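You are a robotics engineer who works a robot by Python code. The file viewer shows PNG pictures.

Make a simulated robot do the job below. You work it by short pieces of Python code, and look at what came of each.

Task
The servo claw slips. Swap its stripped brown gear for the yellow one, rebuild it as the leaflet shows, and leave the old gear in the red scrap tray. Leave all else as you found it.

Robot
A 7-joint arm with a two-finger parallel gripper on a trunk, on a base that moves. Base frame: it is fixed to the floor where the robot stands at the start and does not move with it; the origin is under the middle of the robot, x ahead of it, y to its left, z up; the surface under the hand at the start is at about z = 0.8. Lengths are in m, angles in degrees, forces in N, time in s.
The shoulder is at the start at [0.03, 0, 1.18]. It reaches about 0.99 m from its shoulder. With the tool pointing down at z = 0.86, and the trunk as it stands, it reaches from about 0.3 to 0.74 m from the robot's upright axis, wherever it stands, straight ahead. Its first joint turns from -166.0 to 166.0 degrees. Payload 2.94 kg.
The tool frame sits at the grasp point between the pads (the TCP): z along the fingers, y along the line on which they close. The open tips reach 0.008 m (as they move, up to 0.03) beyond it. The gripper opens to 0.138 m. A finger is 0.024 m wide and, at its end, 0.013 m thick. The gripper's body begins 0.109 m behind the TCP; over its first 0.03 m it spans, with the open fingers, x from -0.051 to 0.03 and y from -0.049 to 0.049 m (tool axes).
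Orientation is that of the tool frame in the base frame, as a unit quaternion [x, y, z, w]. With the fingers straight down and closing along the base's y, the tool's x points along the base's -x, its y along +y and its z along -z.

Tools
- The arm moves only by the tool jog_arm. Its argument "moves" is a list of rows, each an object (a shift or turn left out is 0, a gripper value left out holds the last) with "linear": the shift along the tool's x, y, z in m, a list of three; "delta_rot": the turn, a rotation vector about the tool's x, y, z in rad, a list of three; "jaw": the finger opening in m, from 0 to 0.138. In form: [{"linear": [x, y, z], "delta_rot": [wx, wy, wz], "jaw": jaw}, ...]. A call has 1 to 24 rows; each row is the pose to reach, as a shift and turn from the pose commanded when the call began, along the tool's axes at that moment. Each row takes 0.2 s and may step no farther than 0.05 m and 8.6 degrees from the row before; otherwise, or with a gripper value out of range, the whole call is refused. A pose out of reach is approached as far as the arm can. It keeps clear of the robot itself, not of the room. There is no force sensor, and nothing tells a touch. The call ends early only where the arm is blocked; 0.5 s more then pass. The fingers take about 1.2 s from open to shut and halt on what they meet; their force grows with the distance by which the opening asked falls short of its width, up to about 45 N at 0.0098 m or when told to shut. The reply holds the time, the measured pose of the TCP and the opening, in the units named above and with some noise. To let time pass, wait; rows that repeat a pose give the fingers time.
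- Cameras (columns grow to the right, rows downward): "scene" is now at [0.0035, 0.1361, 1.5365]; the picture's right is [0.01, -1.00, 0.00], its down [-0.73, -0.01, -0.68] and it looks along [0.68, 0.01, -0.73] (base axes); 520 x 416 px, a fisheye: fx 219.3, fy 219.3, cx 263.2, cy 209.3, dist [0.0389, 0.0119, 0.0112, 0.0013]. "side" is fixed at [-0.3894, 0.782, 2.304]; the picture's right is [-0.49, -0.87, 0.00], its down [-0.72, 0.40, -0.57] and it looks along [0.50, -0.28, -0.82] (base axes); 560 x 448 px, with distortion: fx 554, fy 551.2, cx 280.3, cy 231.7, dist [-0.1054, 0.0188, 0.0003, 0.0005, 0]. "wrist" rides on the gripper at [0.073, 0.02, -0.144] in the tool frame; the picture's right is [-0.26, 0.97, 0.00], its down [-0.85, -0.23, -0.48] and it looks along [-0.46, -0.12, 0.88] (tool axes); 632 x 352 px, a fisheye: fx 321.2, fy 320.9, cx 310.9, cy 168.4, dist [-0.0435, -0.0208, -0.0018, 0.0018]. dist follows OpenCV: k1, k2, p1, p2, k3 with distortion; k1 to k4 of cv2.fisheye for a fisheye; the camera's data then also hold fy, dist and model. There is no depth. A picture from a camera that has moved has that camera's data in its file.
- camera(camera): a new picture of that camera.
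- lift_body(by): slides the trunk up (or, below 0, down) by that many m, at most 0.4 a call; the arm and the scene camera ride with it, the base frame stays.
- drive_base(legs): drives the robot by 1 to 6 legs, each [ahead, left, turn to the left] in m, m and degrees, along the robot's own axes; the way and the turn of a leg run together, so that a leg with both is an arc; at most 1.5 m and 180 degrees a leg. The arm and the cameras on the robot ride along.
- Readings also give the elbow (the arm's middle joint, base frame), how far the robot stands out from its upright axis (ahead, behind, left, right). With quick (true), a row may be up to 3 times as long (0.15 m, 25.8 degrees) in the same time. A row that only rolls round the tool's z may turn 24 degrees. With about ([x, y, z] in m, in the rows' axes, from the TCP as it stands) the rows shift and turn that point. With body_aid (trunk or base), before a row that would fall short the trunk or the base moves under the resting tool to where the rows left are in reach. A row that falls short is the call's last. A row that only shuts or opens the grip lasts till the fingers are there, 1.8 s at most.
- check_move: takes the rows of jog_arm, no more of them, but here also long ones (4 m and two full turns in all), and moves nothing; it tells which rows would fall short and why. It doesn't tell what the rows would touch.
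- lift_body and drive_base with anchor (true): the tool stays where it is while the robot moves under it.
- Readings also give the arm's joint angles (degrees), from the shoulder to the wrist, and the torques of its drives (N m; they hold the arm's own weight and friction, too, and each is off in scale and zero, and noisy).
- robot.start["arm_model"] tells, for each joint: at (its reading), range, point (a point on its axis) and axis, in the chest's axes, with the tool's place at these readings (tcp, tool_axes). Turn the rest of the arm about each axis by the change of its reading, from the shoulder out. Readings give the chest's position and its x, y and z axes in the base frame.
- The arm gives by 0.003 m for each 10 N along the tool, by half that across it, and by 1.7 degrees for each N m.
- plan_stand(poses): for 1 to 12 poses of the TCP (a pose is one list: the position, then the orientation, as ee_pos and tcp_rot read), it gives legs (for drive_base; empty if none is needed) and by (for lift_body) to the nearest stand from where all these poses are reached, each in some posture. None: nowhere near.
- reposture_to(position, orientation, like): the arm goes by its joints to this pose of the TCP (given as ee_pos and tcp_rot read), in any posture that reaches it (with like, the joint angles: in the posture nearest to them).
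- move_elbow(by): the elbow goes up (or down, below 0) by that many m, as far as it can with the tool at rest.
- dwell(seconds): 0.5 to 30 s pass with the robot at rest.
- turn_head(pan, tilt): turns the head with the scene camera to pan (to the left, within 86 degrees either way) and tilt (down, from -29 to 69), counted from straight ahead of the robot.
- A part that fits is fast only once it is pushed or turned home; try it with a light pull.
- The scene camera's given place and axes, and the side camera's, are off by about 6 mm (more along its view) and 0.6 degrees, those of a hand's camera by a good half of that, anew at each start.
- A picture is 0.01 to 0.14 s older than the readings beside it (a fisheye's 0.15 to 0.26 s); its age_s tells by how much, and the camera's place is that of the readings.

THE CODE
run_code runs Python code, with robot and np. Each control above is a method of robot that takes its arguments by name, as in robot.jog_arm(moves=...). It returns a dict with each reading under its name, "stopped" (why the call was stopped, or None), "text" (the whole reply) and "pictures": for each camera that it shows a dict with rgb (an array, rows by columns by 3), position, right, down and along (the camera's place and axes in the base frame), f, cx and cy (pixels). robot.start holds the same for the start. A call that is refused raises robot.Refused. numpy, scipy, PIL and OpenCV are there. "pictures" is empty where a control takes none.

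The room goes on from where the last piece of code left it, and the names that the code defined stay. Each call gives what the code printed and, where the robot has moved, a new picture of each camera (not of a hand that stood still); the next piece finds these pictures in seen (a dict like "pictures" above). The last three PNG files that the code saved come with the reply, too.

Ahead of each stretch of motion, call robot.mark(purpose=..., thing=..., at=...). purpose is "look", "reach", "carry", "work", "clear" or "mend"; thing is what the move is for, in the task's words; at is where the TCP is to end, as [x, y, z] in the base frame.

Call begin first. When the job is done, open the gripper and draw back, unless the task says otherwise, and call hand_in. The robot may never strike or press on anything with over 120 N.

Request:
begin()

```text
The code runs in /workdir/runs/start0.
time_s: 0.0
ee_pos: [0.2702, 0.2292, 1.0046]
tcp_rot: [-0.001, 1.0, -0.001, 0.001]
width: 0.1382
joint angles: [-30.9, 8.9, 13.4, 133.1, -3.3, 38.2, 46.8]
joint torques: [0.47, -12.06, -0.71, -6.8, 0.09, 0.01, 0.16]
elbow: [0.1029, 0.0515, 1.5289]
trunk travel left (down, up): [-0.4, 0.054]
robot x, y, heading: [-0.0024, 0.0013, -0.1]
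stands out: [0.324, 0.283, 0.322, 0.283]
chest position: [0.0012, 0.0001, 1.1788]
chest axes: [[1.0, 0.0, 0.0], [0.0, 1.0, 0.0], [0.0, 0.0, 1.0]]
head pan, tilt: [0.7, 47.2]
at 0 s; pictures: scene, wrist, side
```

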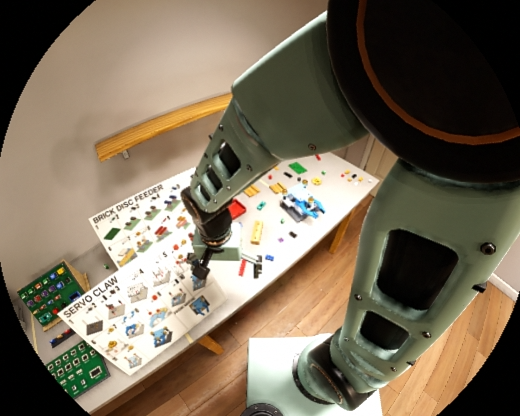

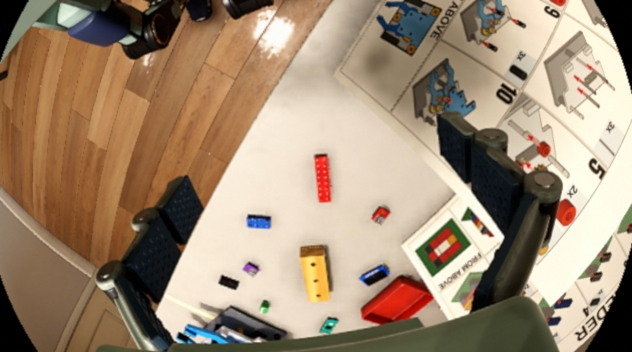

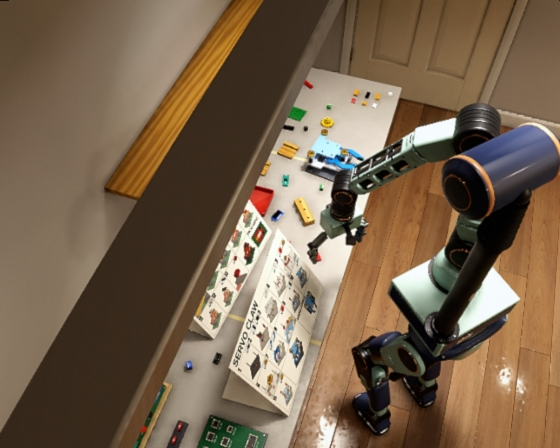

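```python
import numpy as np, cv2, json
from PIL import Image
S=robot.start
print(S.keys())
for k,v in S.items():
    if k not in('pictures','text'): print(k,v)
for c,p in S['pictures'].items():
    print(c,{k:v for k,v in p.items() if k!='rgb'})
def up(img,name,box=None,s=3):
    im=Image.fromarray(img)
    if box: im=im.crop(box)
    im=im.resize((int(im.width*s),int(im.height*s)),Image.LANCZOS); im.save(name)
up(S['pictures']['scene']['rgb'],'a.png',(30,120,400,416),4)
up(S['pictures']['wrist']['rgb'],'b.png',None,2.5)
up(S['pictures']['side']['rgb'],'c.png',(150,50,420,448),4)
```

```text
dict_keys(['stopped', 'text', 'time_s', 'ee_pos', 'tcp_rot', 'width', 'joint angles', 'joint torques', 'elbow', 'trunk travel left (down, up)', 'robot x, y, heading', 'stands out', 'chest position', 'chest axes', 'head pan, tilt', 'pictures', 'arm_model'])
stopped None
time_s 0.0
ee_pos [0.2702, 0.2292, 1.0046]
tcp_rot [-0.001, 1.0, -0.001, 0.001]
width 0.1382
joint angles [-30.9, 8.9, 13.4, 133.1, -3.3, 38.2, 46.8]
joint torques [0.47, -12.06, -0.71, -6.8, 0.09, 0.01, 0.16]
elbow [0.1029, 0.0515, 1.5289]
trunk travel left (down, up) [-0.4, 0.054]
robot x, y, heading [-0.0024, 0.0013, -0.1]
stands out [0.324, 0.283, 0.322, 0.283]
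chest position [0.0012, 0.0001, 1.1788]
chest axes [[1.0, 0.0, 0.0], [0.0, 1.0, 0.0], [0.0, 0.0, 1.0]]
head pan, tilt [0.7, 47.2]
arm_model {'at': [-30.94, 8.94, 13.43, 133.12, -3.32, 38.23, 46.82], 'range': [[-164.0, 164.0], [-84.0, 118.0], [-147.0, 147.0], [2.0, 147.0], [-164.0, 164.0], [-115.0, 115.0], [-172.0, 172.0]], 'point': [[0.03, 0.0, -0.14], [0.03, 0.0, 0.0], [0.0444, 0.0086, 0.1067], [0.1021, 0.0525, 0.3505], [0.1693, 0.1212, 0.2836], [0.27, 0.2286, 0.0966], [0.27, 0.2287, 0.0266]], 'axis': [[0.0, 0.0, -1.0], [-0.5141, 0.8577, 0.0], [0.1333, 0.0799, 0.9879], [-0.6969, 0.7163, 0.0361], [0.4233, 0.4514, -0.7856], [-0.7292, 0.6843, 0.0003], [-0.0002, 0.0002, -1.0]], 'slides': [False, False, False, False, False, False, False], 'tcp': [0.27, 0.2287, -0.1754], 'tool_axes': [[-1.0, 0.0, 0.0002], [0.0, 1.0, 0.0002], [-0.0002, 0.0002, -1.0]]}
scene {'position': array([0.0035, 0.1361, 1.5365]), 'right': array([ 0.0128, -0.9999,  0.    ]), 'down': array([-0.7331, -0.0094, -0.68  ]), 'along': array([ 0.68  ,  0.0087, -0.7332]), 'f': 219.3, 'cx': 263.2, 'cy': 209.3, 'fy': 219.3, 'dist': array([0.0389, 0.0119, 0.0112, 0.0013]), 'model': 'fisheye', 'age_s': 0.245}
wrist {'position': array([0.1979, 0.2487, 1.1481]), 'right': array([2.635e-01, 9.647e-01, 9.000e-04]), 'down': array([ 0.8488, -0.2322,  0.4751]), 'along': array([ 0.4585, -0.1244, -0.8799]), 'f': 321.2, 'cx': 310.9, 'cy': 168.4, 'fy': 320.9, 'dist': array([-0.0435, -0.0208, -0.0018,  0.0018]), 'model': 'fisheye', 'age_s': 0.246}
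side {'position': array([-0.3894,  0.782 ,  2.304 ]), 'right': array([-0.4865, -0.8737,  0.    ]), 'down': array([-0.7193,  0.4005, -0.5676]), 'along': array([ 0.4959, -0.2761, -0.8233]), 'f': 554.0, 'cx': 280.3, 'cy': 231.7, 'fy': 551.2, 'dist': array([-0.1054,  0.0188,  0.0003,  0.0005,  0.    ]), 'model': 'radial', 'age_s': 0.089}
at 0 s; pictures: a.png, b.png, c.png
```

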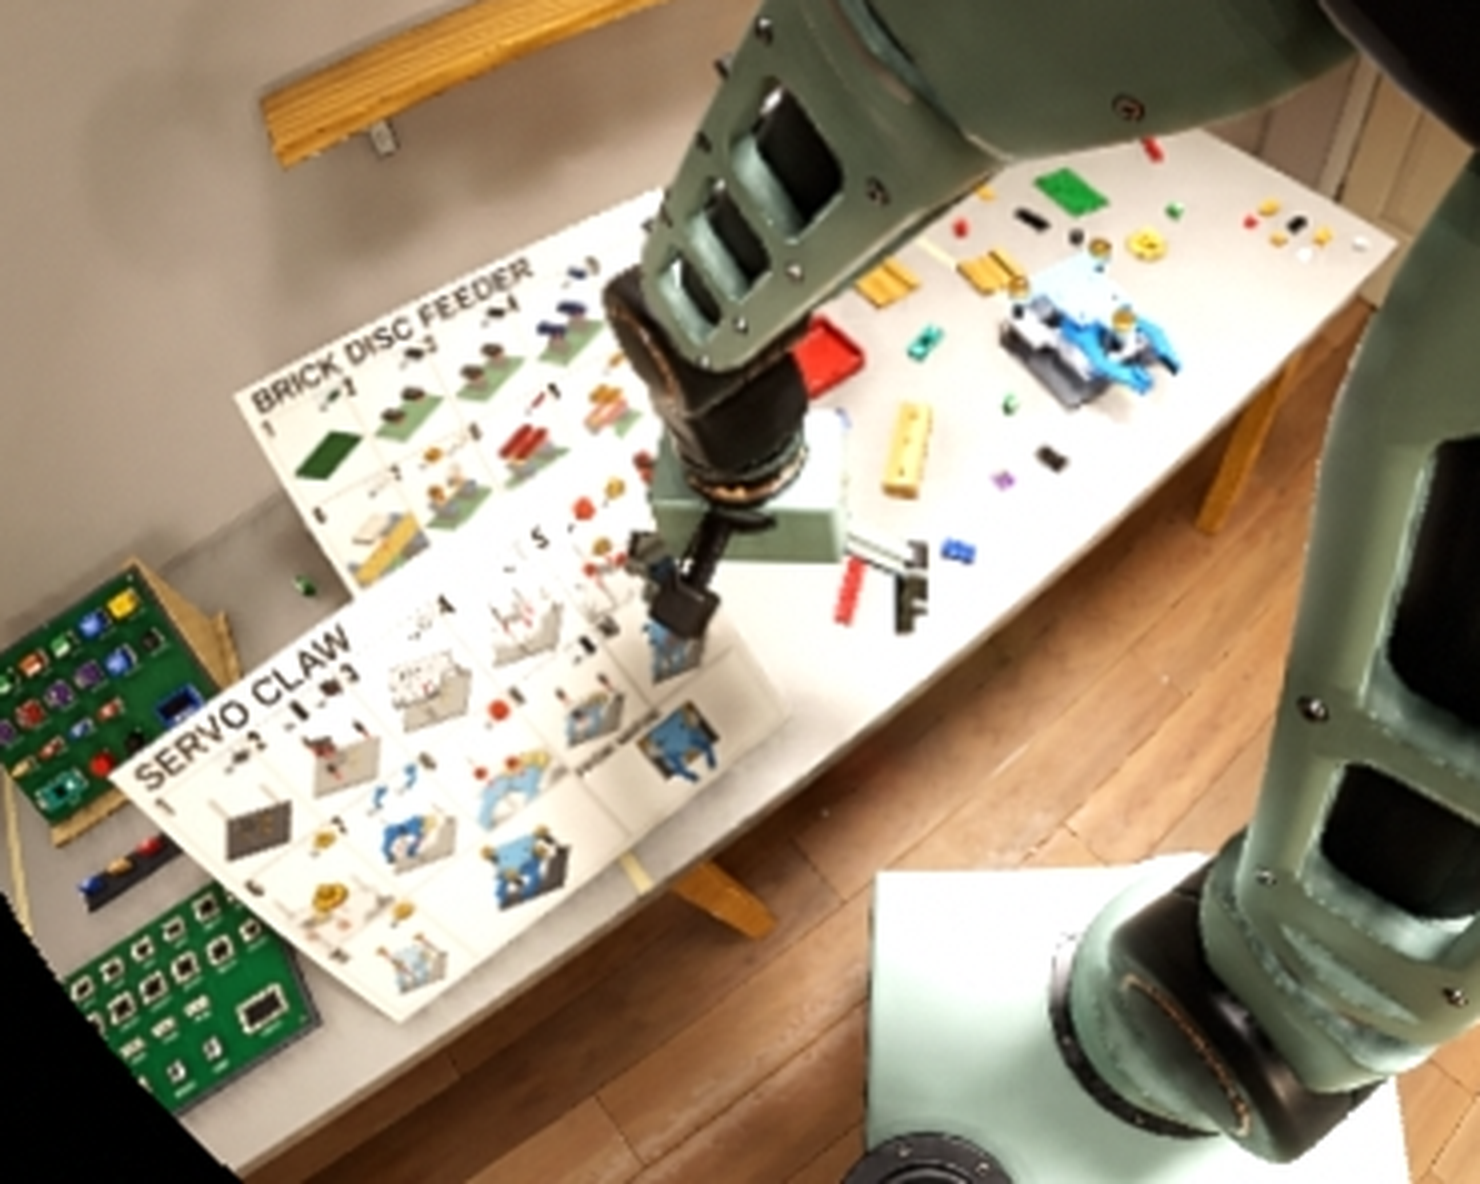

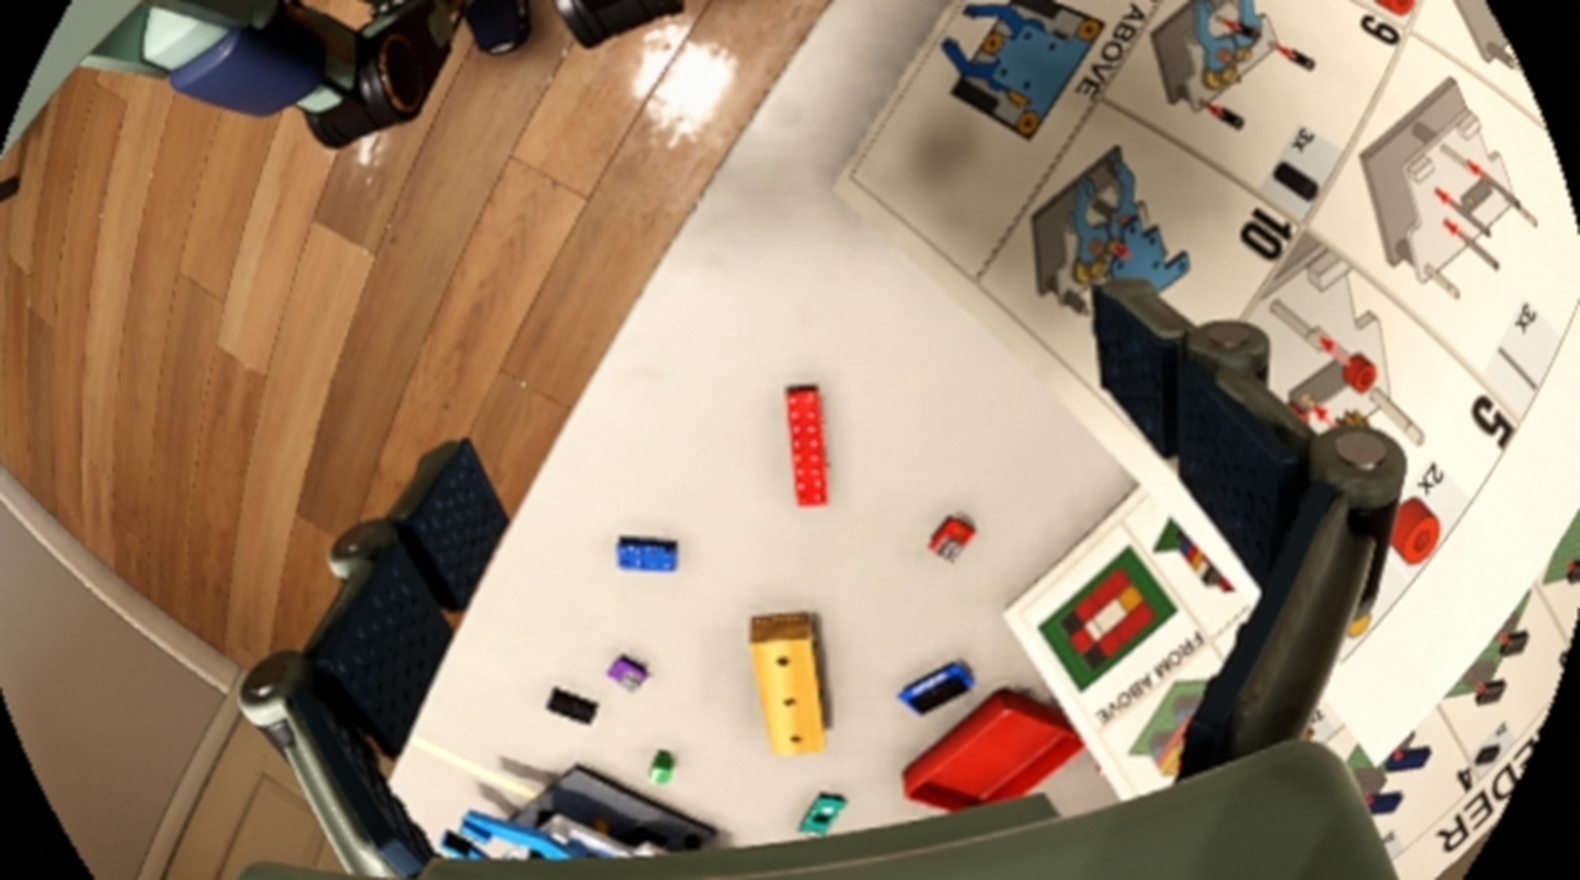

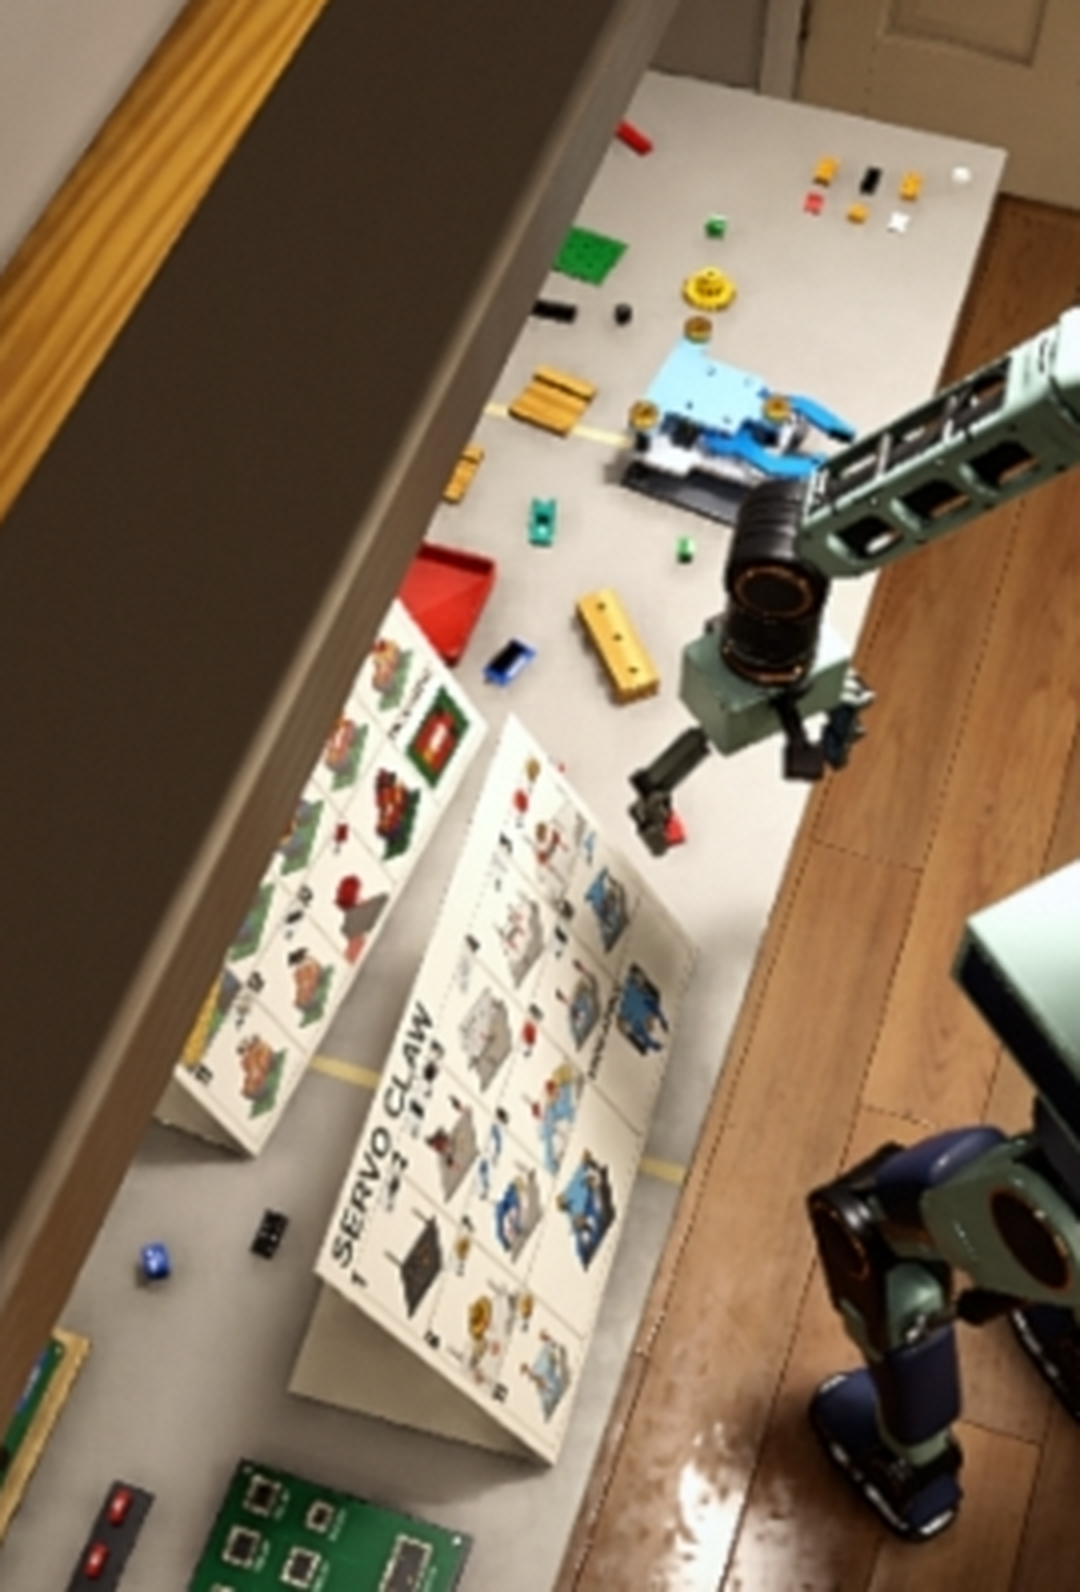

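```python
from scipy.spatial.transform import Rotation as Rot
np.set_printoptions(precision=4,suppress=True)
def camR(p): return np.array([p['right'],p['down'],p['along']],float)
def proj(p,P):
    P=np.atleast_2d(np.array(P,float)); Q=(P-p['position'])@camR(p).T
    d=p['dist']
    if p['model']=='fisheye':
        r=np.hypot(Q[:,0],Q[:,1])+1e-12; th=np.arctan2(r,Q[:,2])
        td=th*(1+d[0]*th**2+d[1]*th**4+d[2]*th**6+d[3]*th**8)
        x=Q[:,0]/r*td; y=Q[:,1]/r*td
    else:
        a=Q[:,0]/Q[:,2]; b=Q[:,1]/Q[:,2]; r2=a*a+b*b
        k=1+d[0]*r2+d[1]*r2**2+d[4]*r2**3
        x=a*k+2*d[2]*a*b+d[3]*(r2+2*a*a); y=b*k+d[2]*(r2+2*b*b)+2*d[3]*a*b
    return np.stack([p['f']*x+p['cx'],p['fy']*y+p['cy']],1)
def ray(p,uv):
    uv=np.atleast_2d(np.array(uv,float)); x=(uv[:,0]-p['cx'])/p['f']; y=(uv[:,1]-p['cy'])/p['fy']; d=p['dist']
    if p['model']=='fisheye':
        td=np.hypot(x,y)+1e-12; th=td.copy()
        for _ in range(20):
            f=th*(1+d[0]*th**2+d[1]*th**4+d[2]*th**6+d[3]*th**8)-td
            th-=f/(1+3*d[0]*th**2+5*d[1]*th**4+7*d[2]*th**6+9*d[3]*th**8)
        Q=np.stack([x/td*np.sin(th),y/td*np.sin(th),np.cos(th)],1)
    else:
        a=x.copy();b=y.copy()
        for _ in range(30):
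            r2=a*a+b*b;k=1+d[0]*r2+d[1]*r2**2+d[4]*r2**3
            a=(x-(2*d[2]*a*b+d[3]*(r2+2*a*a)))/k; b=(y-(d[2]*(r2+2*b*b)+2*d[3]*a*b))/k
        Q=np.stack([a,b,np.ones_like(a)],1);Q/=np.linalg.norm(Q,axis=1)[:,None]
    return Q@camR(p)
def onz(p,uv,z):
    r=ray(p,uv); t=(z-p['position'][2])/r[:,2]; return p['position']+r*t[:,None]
def tri(obs):
    A=np.zeros((3,3));b=np.zeros(3);L=[]
    for p,uv in obs:
        r=ray(p,uv)[0];M=np.eye(3)-np.outer(r,r);A+=M;b+=M@p['position'];L.append((M,p['position']))
    X=np.linalg.solve(A,b); return X,[round(float(np.linalg.norm(M@(X-c)))*1000,1) for M,c in L]
def plane_view(p,O,ex,ey,w,h,res,interp=cv2.INTER_CUBIC):
    u=np.arange(int(w/res))*res;v=np.arange(int(h/res))*res
    U,V=np.meshgrid(u,v);P=np.array(O)+U[...,None]*np.array(ex)+V[...,None]*np.array(ey)
    m=proj(p,P.reshape(-1,3)).reshape(U.shape+(2,)).astype(np.float32)
    return cv2.remap(p['rgb'],m[...,0],m[...,1],interp)
sc=S['pictures']['scene'];wr=S['pictures']['wrist'];sd=S['pictures']['side']
def A(u,v): return (30+u/4-.375,120+v/4-.375)
def B(u,v): return (u/2.5-.3,v/2.5-.3)
def C(u,v): return (150+u/4-.375,50+v/4-.375)
for n,o in {'blue':[(sc,A(958,551)),(wr,B(647,556))],
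 'block mid':[(sc,A(909,445)),(wr,B(789,702)),(sd,C(618,637))],
 'green':[(sc,A(1009,403)),(wr,B(661,767)),(sd,C(685,549))],
 'teal':[(sc,A(925,342)),(wr,B(822,814)),(sd,C(542,521))],
 'ygear':[(sc,A(1146,243)),(sd,C(709,287))],
 'nut1':[(sc,A(1018,286)),(sd,C(644,413))],
 'nut2':[(sc,A(1099,246)),(sd,C(698,327))],
 'nut3':[(sc,A(1124,318)),(sd,C(776,407))],
 'leafTL':[(sc,A(108,770)),(sd,C(316,1270))],
 'leafBL':[(sc,A(400,1020)),(sd,C(552,1464))],
 'leafBR':[(sc,A(792,716)),(sd,C(700,950)),(wr,B(835,185))],
 'tablecorner':[(sc,A(1396,241)),(sd,C(1005,150))],
 'tray':[(sc,A(862,352)),(sd,C(494,562))],
 }.items(): print(n,*tri(o))
print(onz(sd,[C(512,714)],1.0),onz(sd,[C(512,714)],.95))
print(onz(wr,[B(830,0),B(600,360),B(400,765)],.8))
print(onz(sd,[C(1005,150),C(800,830),C(555,1590)],.8))
```

```text
blue [0.4177 0.1199 0.8315] [1.7, 1.7]
block mid [0.5414 0.1676 0.8306] [2.0, 6.9, 5.5]
green [0.6008 0.0643 0.8224] [1.4, 6.3, 6.3]
teal [0.6958 0.1537 0.8146] [2.9, 7.2, 6.1]
ygear [ 0.8689 -0.1233  0.8216] [5.2, 5.2]
nut1 [0.6981 0.0568 0.8992] [3.5, 3.5]
nut2 [ 0.761  -0.0374  0.904 ] [4.9, 4.9]
nut3 [ 0.6571 -0.0533  0.891 ] [5.6, 5.6]
leafTL [0.0691 0.661  1.0798] [3.3, 3.3]
leafBL [-0.0337  0.5562  0.8166] [6.1, 6.1]
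leafBR [0.2677 0.259  0.7989] [6.0, 0.3, 6.2]
tablecorner [ 0.8771 -0.48    0.8376] [6.5, 6.5]
tray [0.6618 0.2249 0.8334] [2.2, 2.2]
[[0.4107 0.3453 1.    ]] [[0.4414 0.3286 0.95  ]]
[[ 0.1906  0.2737  0.8   ]
 [ 0.3239  0.1256  0.8   ]
 [ 0.6047 -0.181   0.8   ]]
[[ 0.9071 -0.5036  0.8   ]
 [ 0.3218  0.1321  0.8   ]
 [-0.0981  0.5957  0.8   ]]
at 0 s; pictures: none, as the robot has not moved
```

```python
def grab(cam,n=4):
    ps=[robot.camera(camera=cam)['pictures'][cam] for _ in range(n)]
    p=dict(ps[-1]); p['rgb']=np.clip(np.mean([q['rgb'].astype(float) for q in ps],0)+.5,0,255).astype(np.uint8)
    for k in('position','right','down','along'): p[k]=np.mean([q[k] for q in ps],0)
    return p
sc0=grab('scene');wr0=grab('wrist');sd0=grab('side')
TL=np.array([0.0691,0.661,1.07]);BL=np.array([-0.0337,0.5562,0.808]);BR=np.array([0.2677,0.259,0.803])
ex=(BR-BL)/np.linalg.norm(BR-BL);ey=(BL-TL);ey-=ex*(ey@ex);ey/=np.linalg.norm(ey)
print(ex,ey,np.cross(ey,ex))
for n,p in(('a',sc0),('b',wr0),('c',sd0)):
    Image.fromarray(plane_view(p,TL-.02*ex-.02*ey,ex,ey,.47,.34,.00033)).save(n+'.png')
```

```text
[ 0.712  -0.7021 -0.0118] [-0.3506 -0.3408 -0.8723] [-0.6084 -0.6252  0.4888]
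at 0 s; pictures: a.png, b.png, c.png
```

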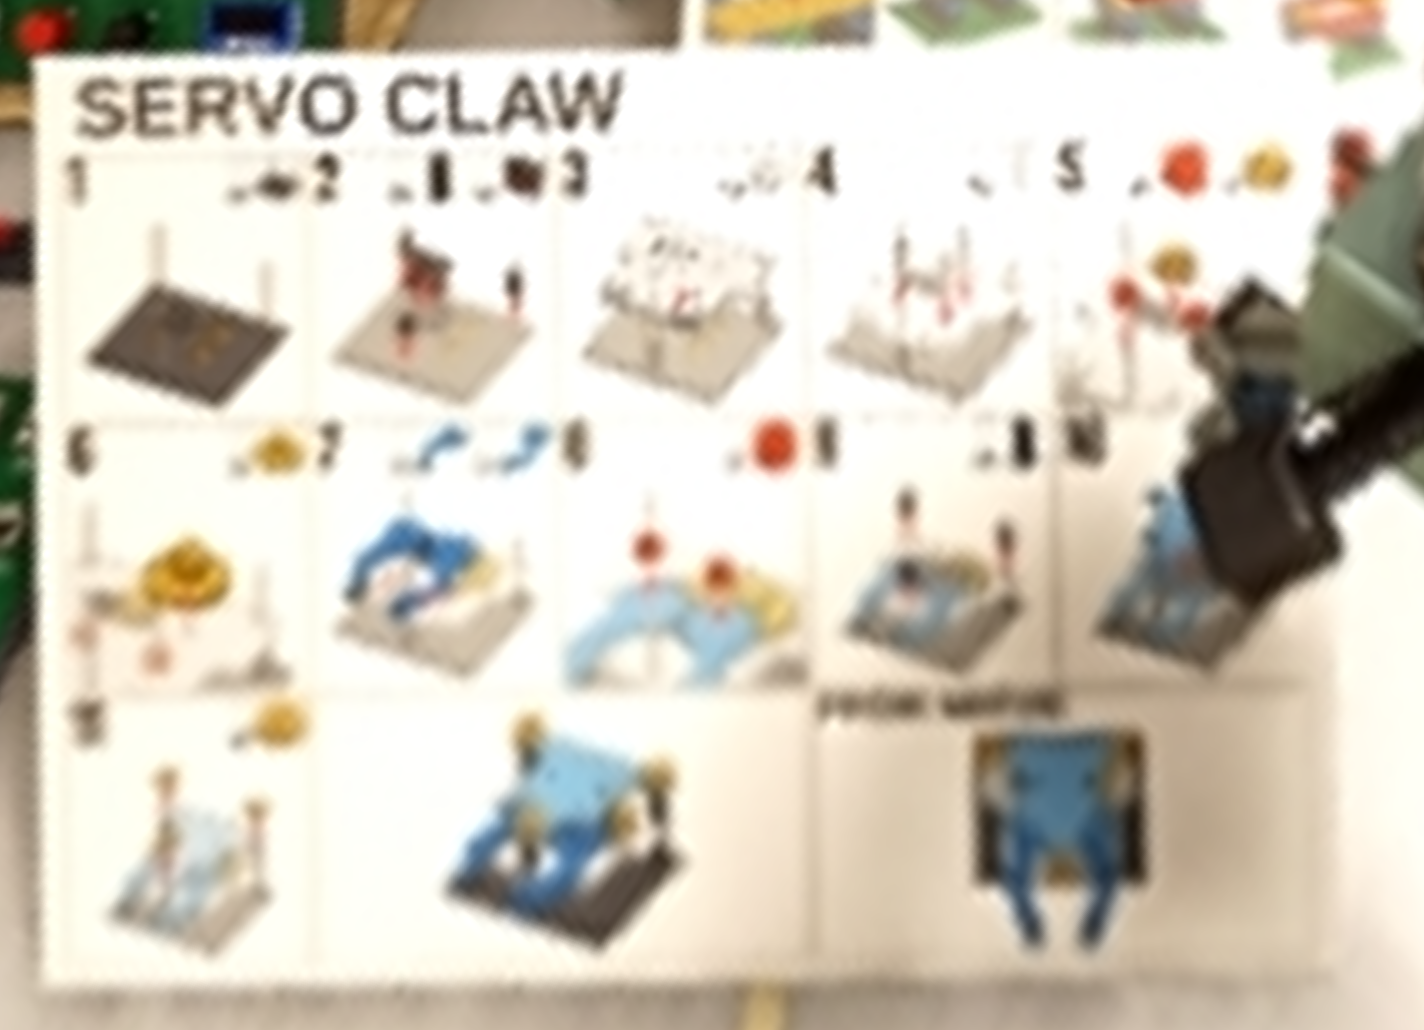

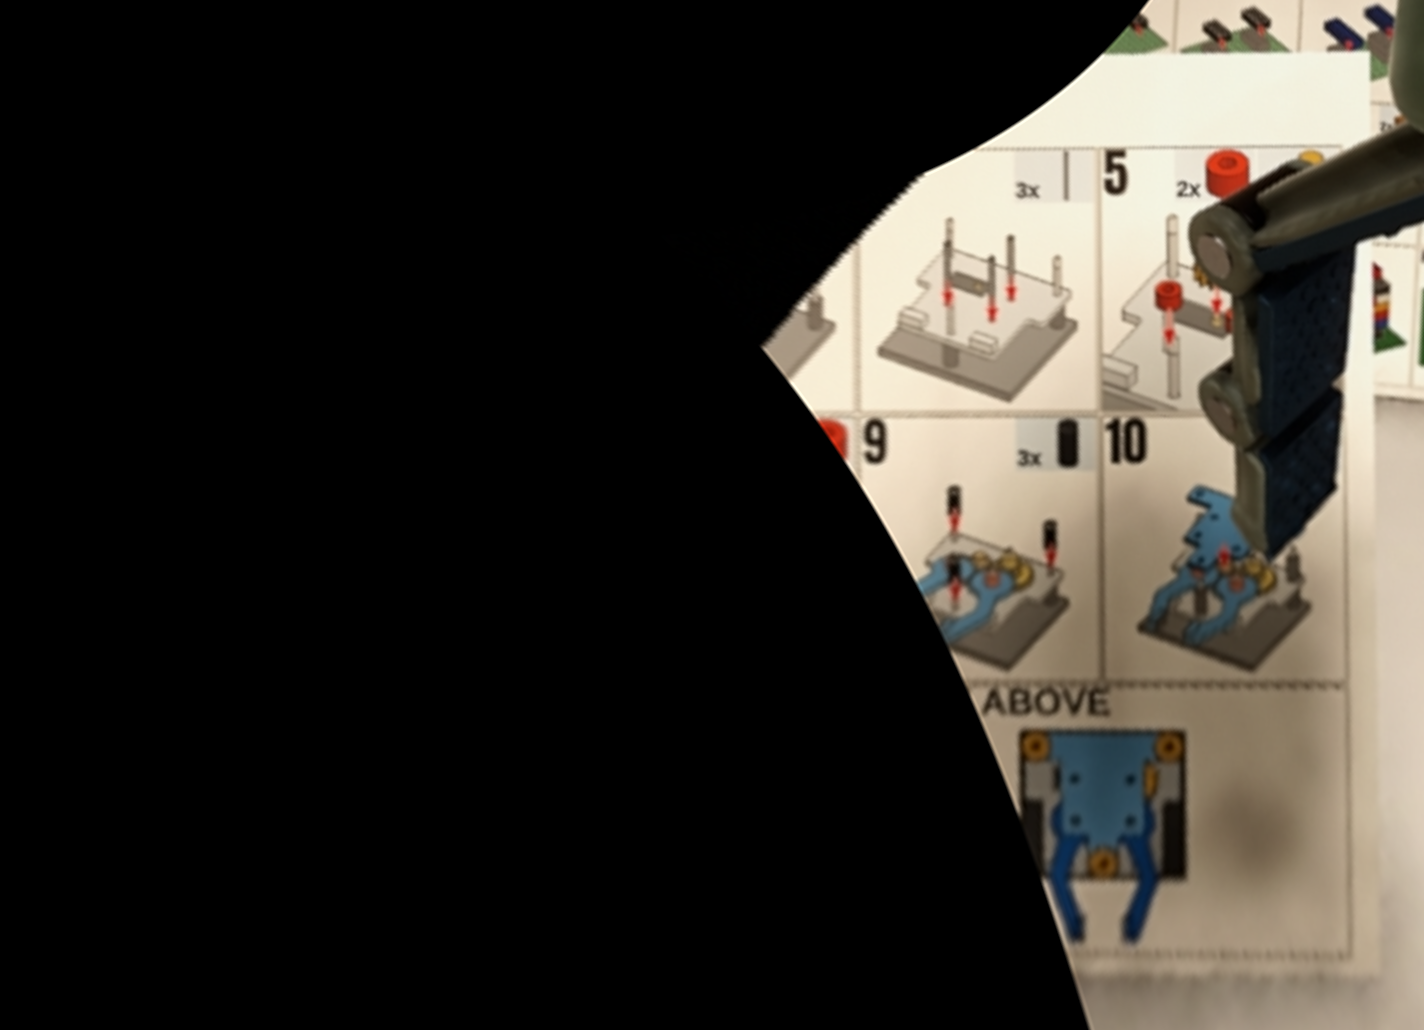

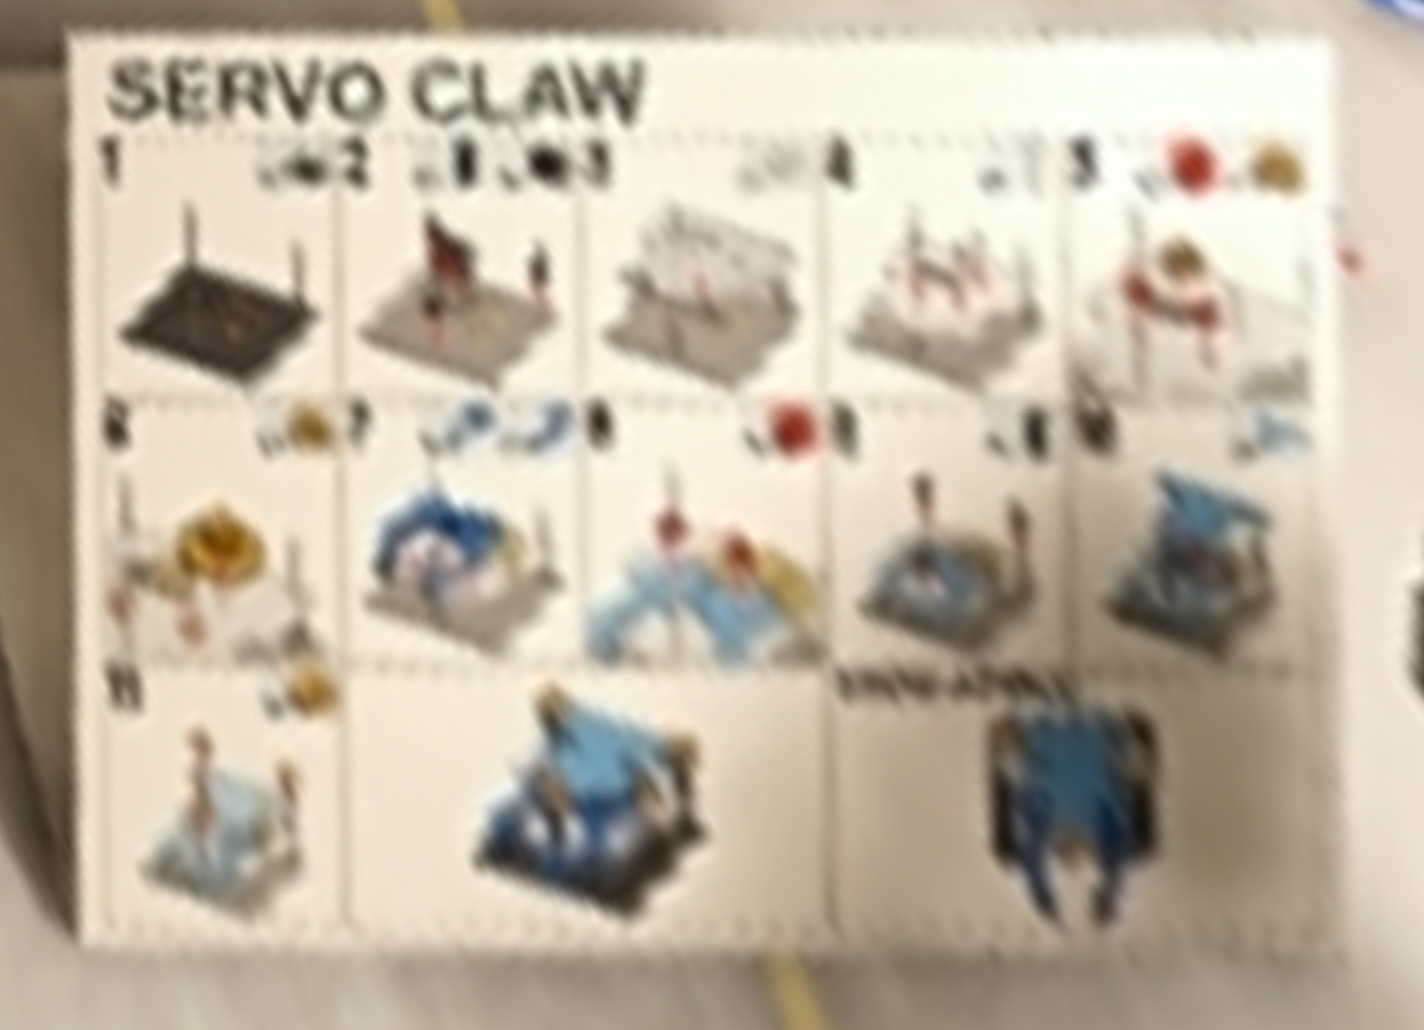

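```python
from scipy.spatial.transform import Slerp
def read(n=6):
    rs=[robot.camera(camera='side') for _ in range(n)]
    return rs
rs=read(8)
print(rs[0].keys())
if 'ee_pos' in rs[0]:
    P=np.array([r['ee_pos'] for r in rs]);print(P.mean(0),P.std(0))
    print([r['tcp_rot'] for r in rs]);print([r['width'] for r in rs]);print([r['time_s'] for r in rs])
print(rs[0]['text'])
ws=[robot.camera(camera='wrist')['pictures']['wrist'] for _ in range(4)]
for w in ws: print(w['position'],w['right'],w['along'])
print(robot.start['text'])
```

```text
dict_keys(['stopped', 'text', 'taken', 'pictures'])
taken
[0.1979 0.2487 1.1481] [0.2635 0.9647 0.0009] [ 0.4585 -0.1244 -0.8799]
[0.1979 0.2487 1.1481] [0.2635 0.9647 0.0009] [ 0.4585 -0.1244 -0.8799]
[0.1979 0.2487 1.1481] [0.2635 0.9647 0.0009] [ 0.4585 -0.1244 -0.8799]
[0.1979 0.2487 1.1481] [0.2635 0.9647 0.0009] [ 0.4585 -0.1244 -0.8799]
time_s: 0.0
ee_pos: [0.2702, 0.2292, 1.0046]
tcp_rot: [-0.001, 1.0, -0.001, 0.001]
width: 0.1382
joint angles: [-30.9, 8.9, 13.4, 133.1, -3.3, 38.2, 46.8]
joint torques: [0.47, -12.06, -0.71, -6.8, 0.09, 0.01, 0.16]
elbow: [0.1029, 0.0515, 1.5289]
trunk travel left (down, up): [-0.4, 0.054]
robot x, y, heading: [-0.0024, 0.0013, -0.1]
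stands out: [0.324, 0.283, 0.322, 0.283]
chest position: [0.0012, 0.0001, 1.1788]
chest axes: [[1.0, 0.0, 0.0], [0.0, 1.0, 0.0], [0.0, 0.0, 1.0]]
head pan, tilt: [0.7, 47.2]
at 0 s; pictures: none, as the robot has not moved
```

```python
R0=Rot.from_quat(S['tcp_rot']).as_matrix()
CAM_P=R0.T@(wr['position']-np.array(S['ee_pos'])); CAM_R=camR(wr)@R0   # rows: right,down,along in tool axes
print(CAM_P,CAM_R)
am=S['arm_model']
cmd={'p':np.array([0.2702,0.2288,1.0038]),'R':np.array(am['tool_axes']).T,'jaw':0.138}
cmd['R']=Rot.from_matrix(cmd['R']).as_matrix()
LOG=[]
def Rdown(yaw,tilt=0):
    # yaw: heading the hand camera looks toward; tilt: fingers lean toward that heading
    return (Rot.from_euler('z',yaw,degrees=True)*Rot.from_euler('y',-tilt,degrees=True)).as_matrix()@np.diag([-1.,1,-1])
def mkrows(wps,step=0.04,astep=7.5,ease=True):
    p,R,j=cmd['p'],cmd['R'],cmd['jaw'];out=[]
    for w in wps:
        q=np.array(w[0],float);Q=R if w[1] is None else w[1];k=j if len(w)<3 or w[2] is None else w[2]
        st=w[3] if len(w)>3 else step
        rv=Rot.from_matrix(R.T@Q).as_rotvec()
        n=max(1,int(np.ceil(max(np.linalg.norm(q-p)/st,np.degrees(np.linalg.norm(rv))/astep)-1e-6)))
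        for i in range(1,n+1):
            s=i/n; out.append((p+(q-p)*s,R@Rot.from_rotvec(rv*s).as_matrix(),j+(k-j)*s))
        p,R,j=q,Q,k
    return out
def rel(ps):
    return [{'linear':[float(x) for x in cmd['R'].T@(p-cmd['p'])],'delta_rot':[float(x) for x in Rot.from_matrix(cmd['R'].T@R).as_rotvec()],'jaw':float(np.clip(j,0,.138))} for p,R,j in ps]
last={}
def runrows(ps,quiet=False,**kw):
    global last
    n=int(np.ceil(len(ps)/24));k=int(np.ceil(len(ps)/n))
    for i in range(0,len(ps),k):
        ch=ps[i:i+k]; r=robot.jog_arm(moves=rel(ch),**kw); last=r
        cmd['p'],cmd['R'],cmd['jaw']=ch[-1]
        LOG.append((cmd['p'].copy(),cmd['R'].copy(),r))
        e=np.array(r['ee_pos'])-cmd['p'];er=np.degrees(Rot.from_matrix(Rot.from_quat(r['tcp_rot']).as_matrix()@cmd['R'].T).as_rotvec())
        if r['stopped'] or not quiet:
            print('t',r['time_s'],'pos',r['ee_pos'],'err mm',np.round(e*1000,1),'deg',np.round(er,2),'w',r['width'],'q',r['joint angles'],'tq',r['joint torques'],'stopped',r['stopped'])
        if r['stopped']:
            print(r['text']);return r
    return r
def go(*wps,step=0.04,astep=7.5,**kw): return runrows(mkrows(wps,step,astep),**kw)
def check(*wps):
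    ps=[(np.array(w[0],float),w[1],cmd['jaw']) for w in wps]
    print(robot.check_move(moves=rel(ps))['text'])
def campose(p,R):
    c=dict(wr);c['position']=p+R@CAM_P;M=CAM_R@R.T;c['right'],c['down'],c['along']=M;return c
nl=np.cross(ey,ex)
Rl=Rdown(58,22);pl=np.array([0.085,0.43,0.965])
c=campose(pl,Rl);print(c['position'],c['right'],c['along'])
for a,b in[(0,.03),(.42,.03),(0,.297),(.42,.297),(.21,.15),(.04,.16),(.12,.16),(.2,.16),(.04,.25),(.17,.25)]:
    X=TL+a*ex+b*ey;print(a,b,proj(c,X)[0].round(),np.linalg.norm(X-c['position']).round(3))
for s in(-1,1): print('tip clear',nl@(pl+Rl@[0,s*.09,.01]-BL))
check(((0.16,0.27,1.02),Rdown(30,10)),(pl,Rl))
```

```text
[ 0.072   0.0194 -0.1437] [[-0.2654  0.9642 -0.0023]
 [-0.8493 -0.2348 -0.4729]
 [-0.4565 -0.1236  0.8811]]
[0.0047 0.338  1.0713] [-0.6877  0.7189  0.1016] [ 0.504   0.5734 -0.6459]
0 0.03 [511. 309.] 0.319
0.42 0.03 [ 79. 335.] 0.355
0 0.297 [468.  41.] 0.344
0.42 0.297 [75. 83.] 0.378
0.21 0.15 [264. 210.] 0.244
0.04 0.16 [467. 176.] 0.281
0.12 0.16 [380. 186.] 0.251
0.2 0.16 [276. 196.] 0.244
0.04 0.25 [447.  80.] 0.304
0.17 0.25 [305.  85.] 0.269
tip clear 0.059085362581532984
tip clear 0.0923200771794953
every row is in reach
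at 0 s; pictures: scene, wrist, side
```

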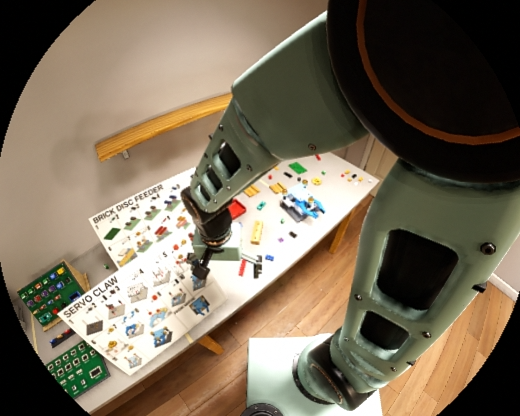

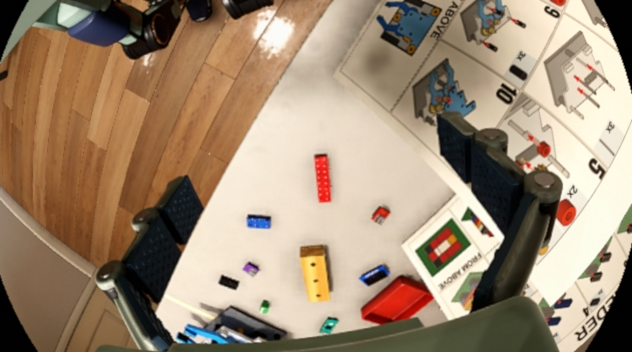

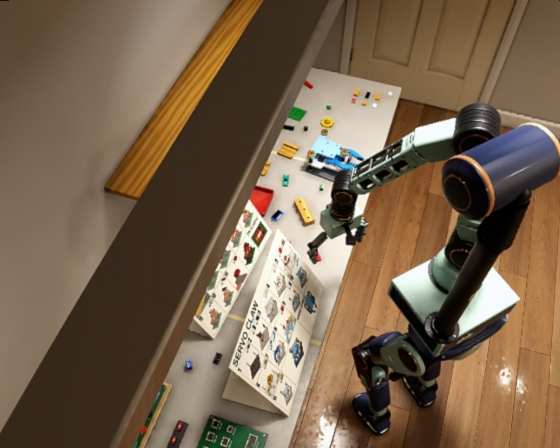

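```python
Rl=Rdown(64,25);pl=np.array([0.048,0.452,0.975])
c=campose(pl,Rl);print(c['position'])
for a,b in[(0.01,.12),(.01,.21),(.01,.29),(.25,.12),(.25,.21),(.25,.29),(.41,.04),(.41,.29)]:
    X=TL+a*ex+b*ey;print(a,b,proj(c,X)[0].round(),np.linalg.norm(X-c['position']).round(3))
wps=[((0.15,0.29,1.01),Rdown(32,12)),(pl,Rl)]
print('min clear',min(nl@(p+R@[0,s*.095,z]-BL) for p,R,j in mkrows(wps) for s in(-1,1) for z in(.01,-.05)))
t=robot.check_move(moves=rel(mkrows(wps)))['text'];print(t)
if 'every row is in reach' in t:
    robot.mark(purpose='look',thing='the servo claw leaflet',at=list(pl))
    go(*wps)
    L1=grab('wrist',6)
    Image.fromarray(plane_view(L1,TL-.02*ex-.02*ey,ex,ey,.47,.34,.0003)).save('a.png')
```

```text
[-0.0246  0.3473  1.0748]
0.01 0.12 [437. 224.] 0.293
0.01 0.21 [428. 126.] 0.302
0.01 0.29 [415.  50.] 0.331
0.25 0.12 [158. 238.] 0.274
0.25 0.21 [159. 131.] 0.283
0.25 0.29 [168.  50.] 0.314
0.41 0.04 [ 44. 303.] 0.374
0.41 0.29 [49. 74.] 0.394
min clear 0.06322957537217627
every row is in reach
t 4.1 pos [0.0479, 0.4504, 0.9734] err mm [-0.1 -1.6 -1.6] deg [-0.02 -0.04 -0.21] w 0.1382 q [-47.7, 29.4, 54.4, 132.1, -83.6, 35.8, 104.1] tq [0.92, -13.98, 1.62, -5.56, -0.57, 0.05, 0.21] stopped None
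at 4 s; pictures: scene, wrist, side, a.png
```

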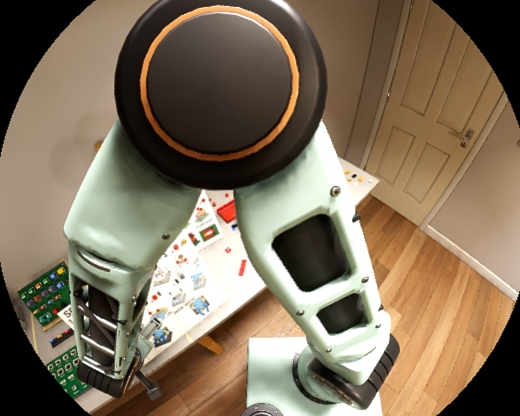

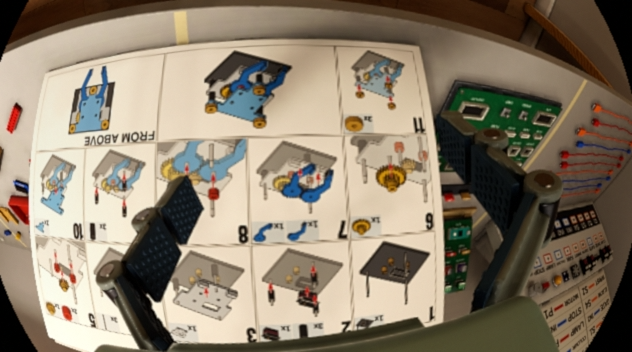

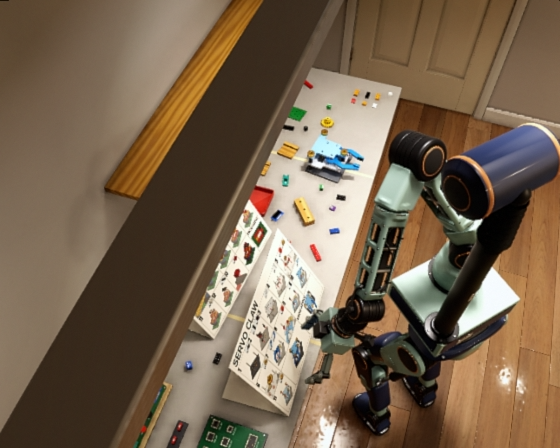

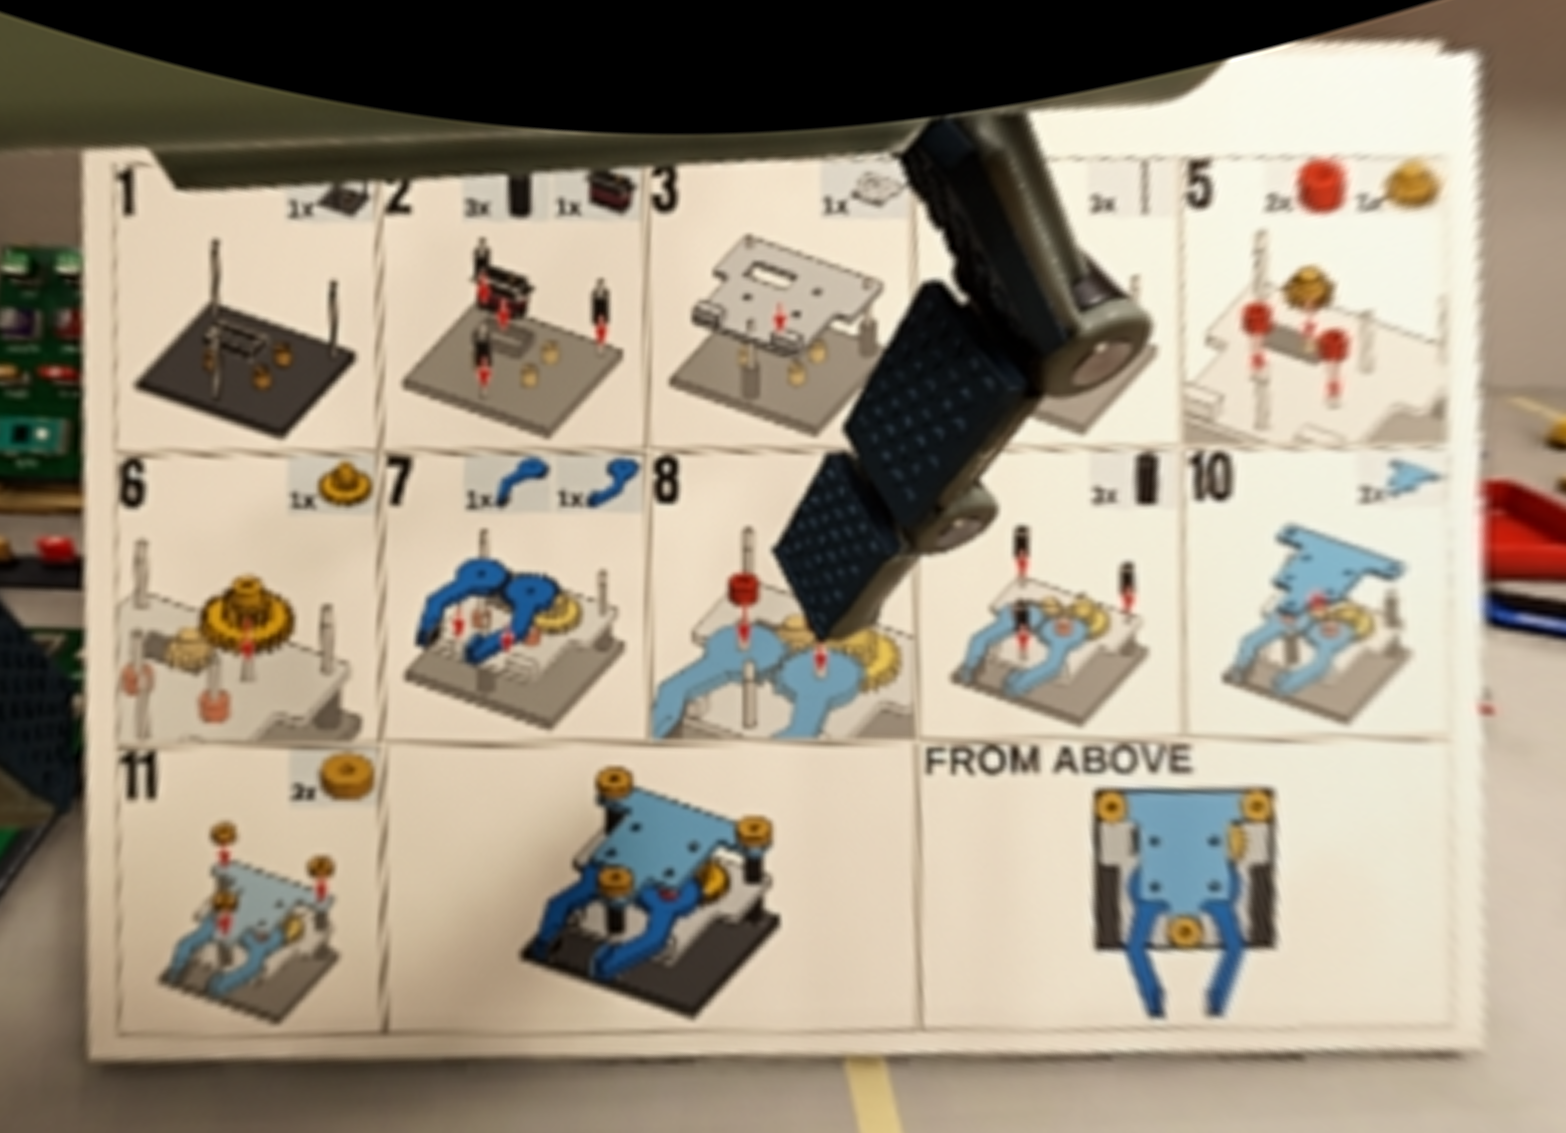

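```python
L1=grab('wrist',12)
def sharp(im,s=6,a=1.0):
    f=im.astype(np.float32);return np.clip(f+a*(f-cv2.GaussianBlur(f,(0,0),s)),0,255).astype(np.uint8)
Image.fromarray(sharp(plane_view(L1,TL+.01*ex+.11*ey,ex,ey,.25,.095,.00014,cv2.INTER_LANCZOS4),8)).save('a.png')
Image.fromarray(sharp(plane_view(L1,TL+.11*ex+.2*ey,ex,ey,.28,.095,.00015,cv2.INTER_LANCZOS4),8)).save('b.png')
sd1=grab('side',8)
up(sharp(sd1['rgb'],1.2,.7),'c.png',(245,95,385,235),9)
```

```text
at 4 s; pictures: a.png, b.png, c.png
```

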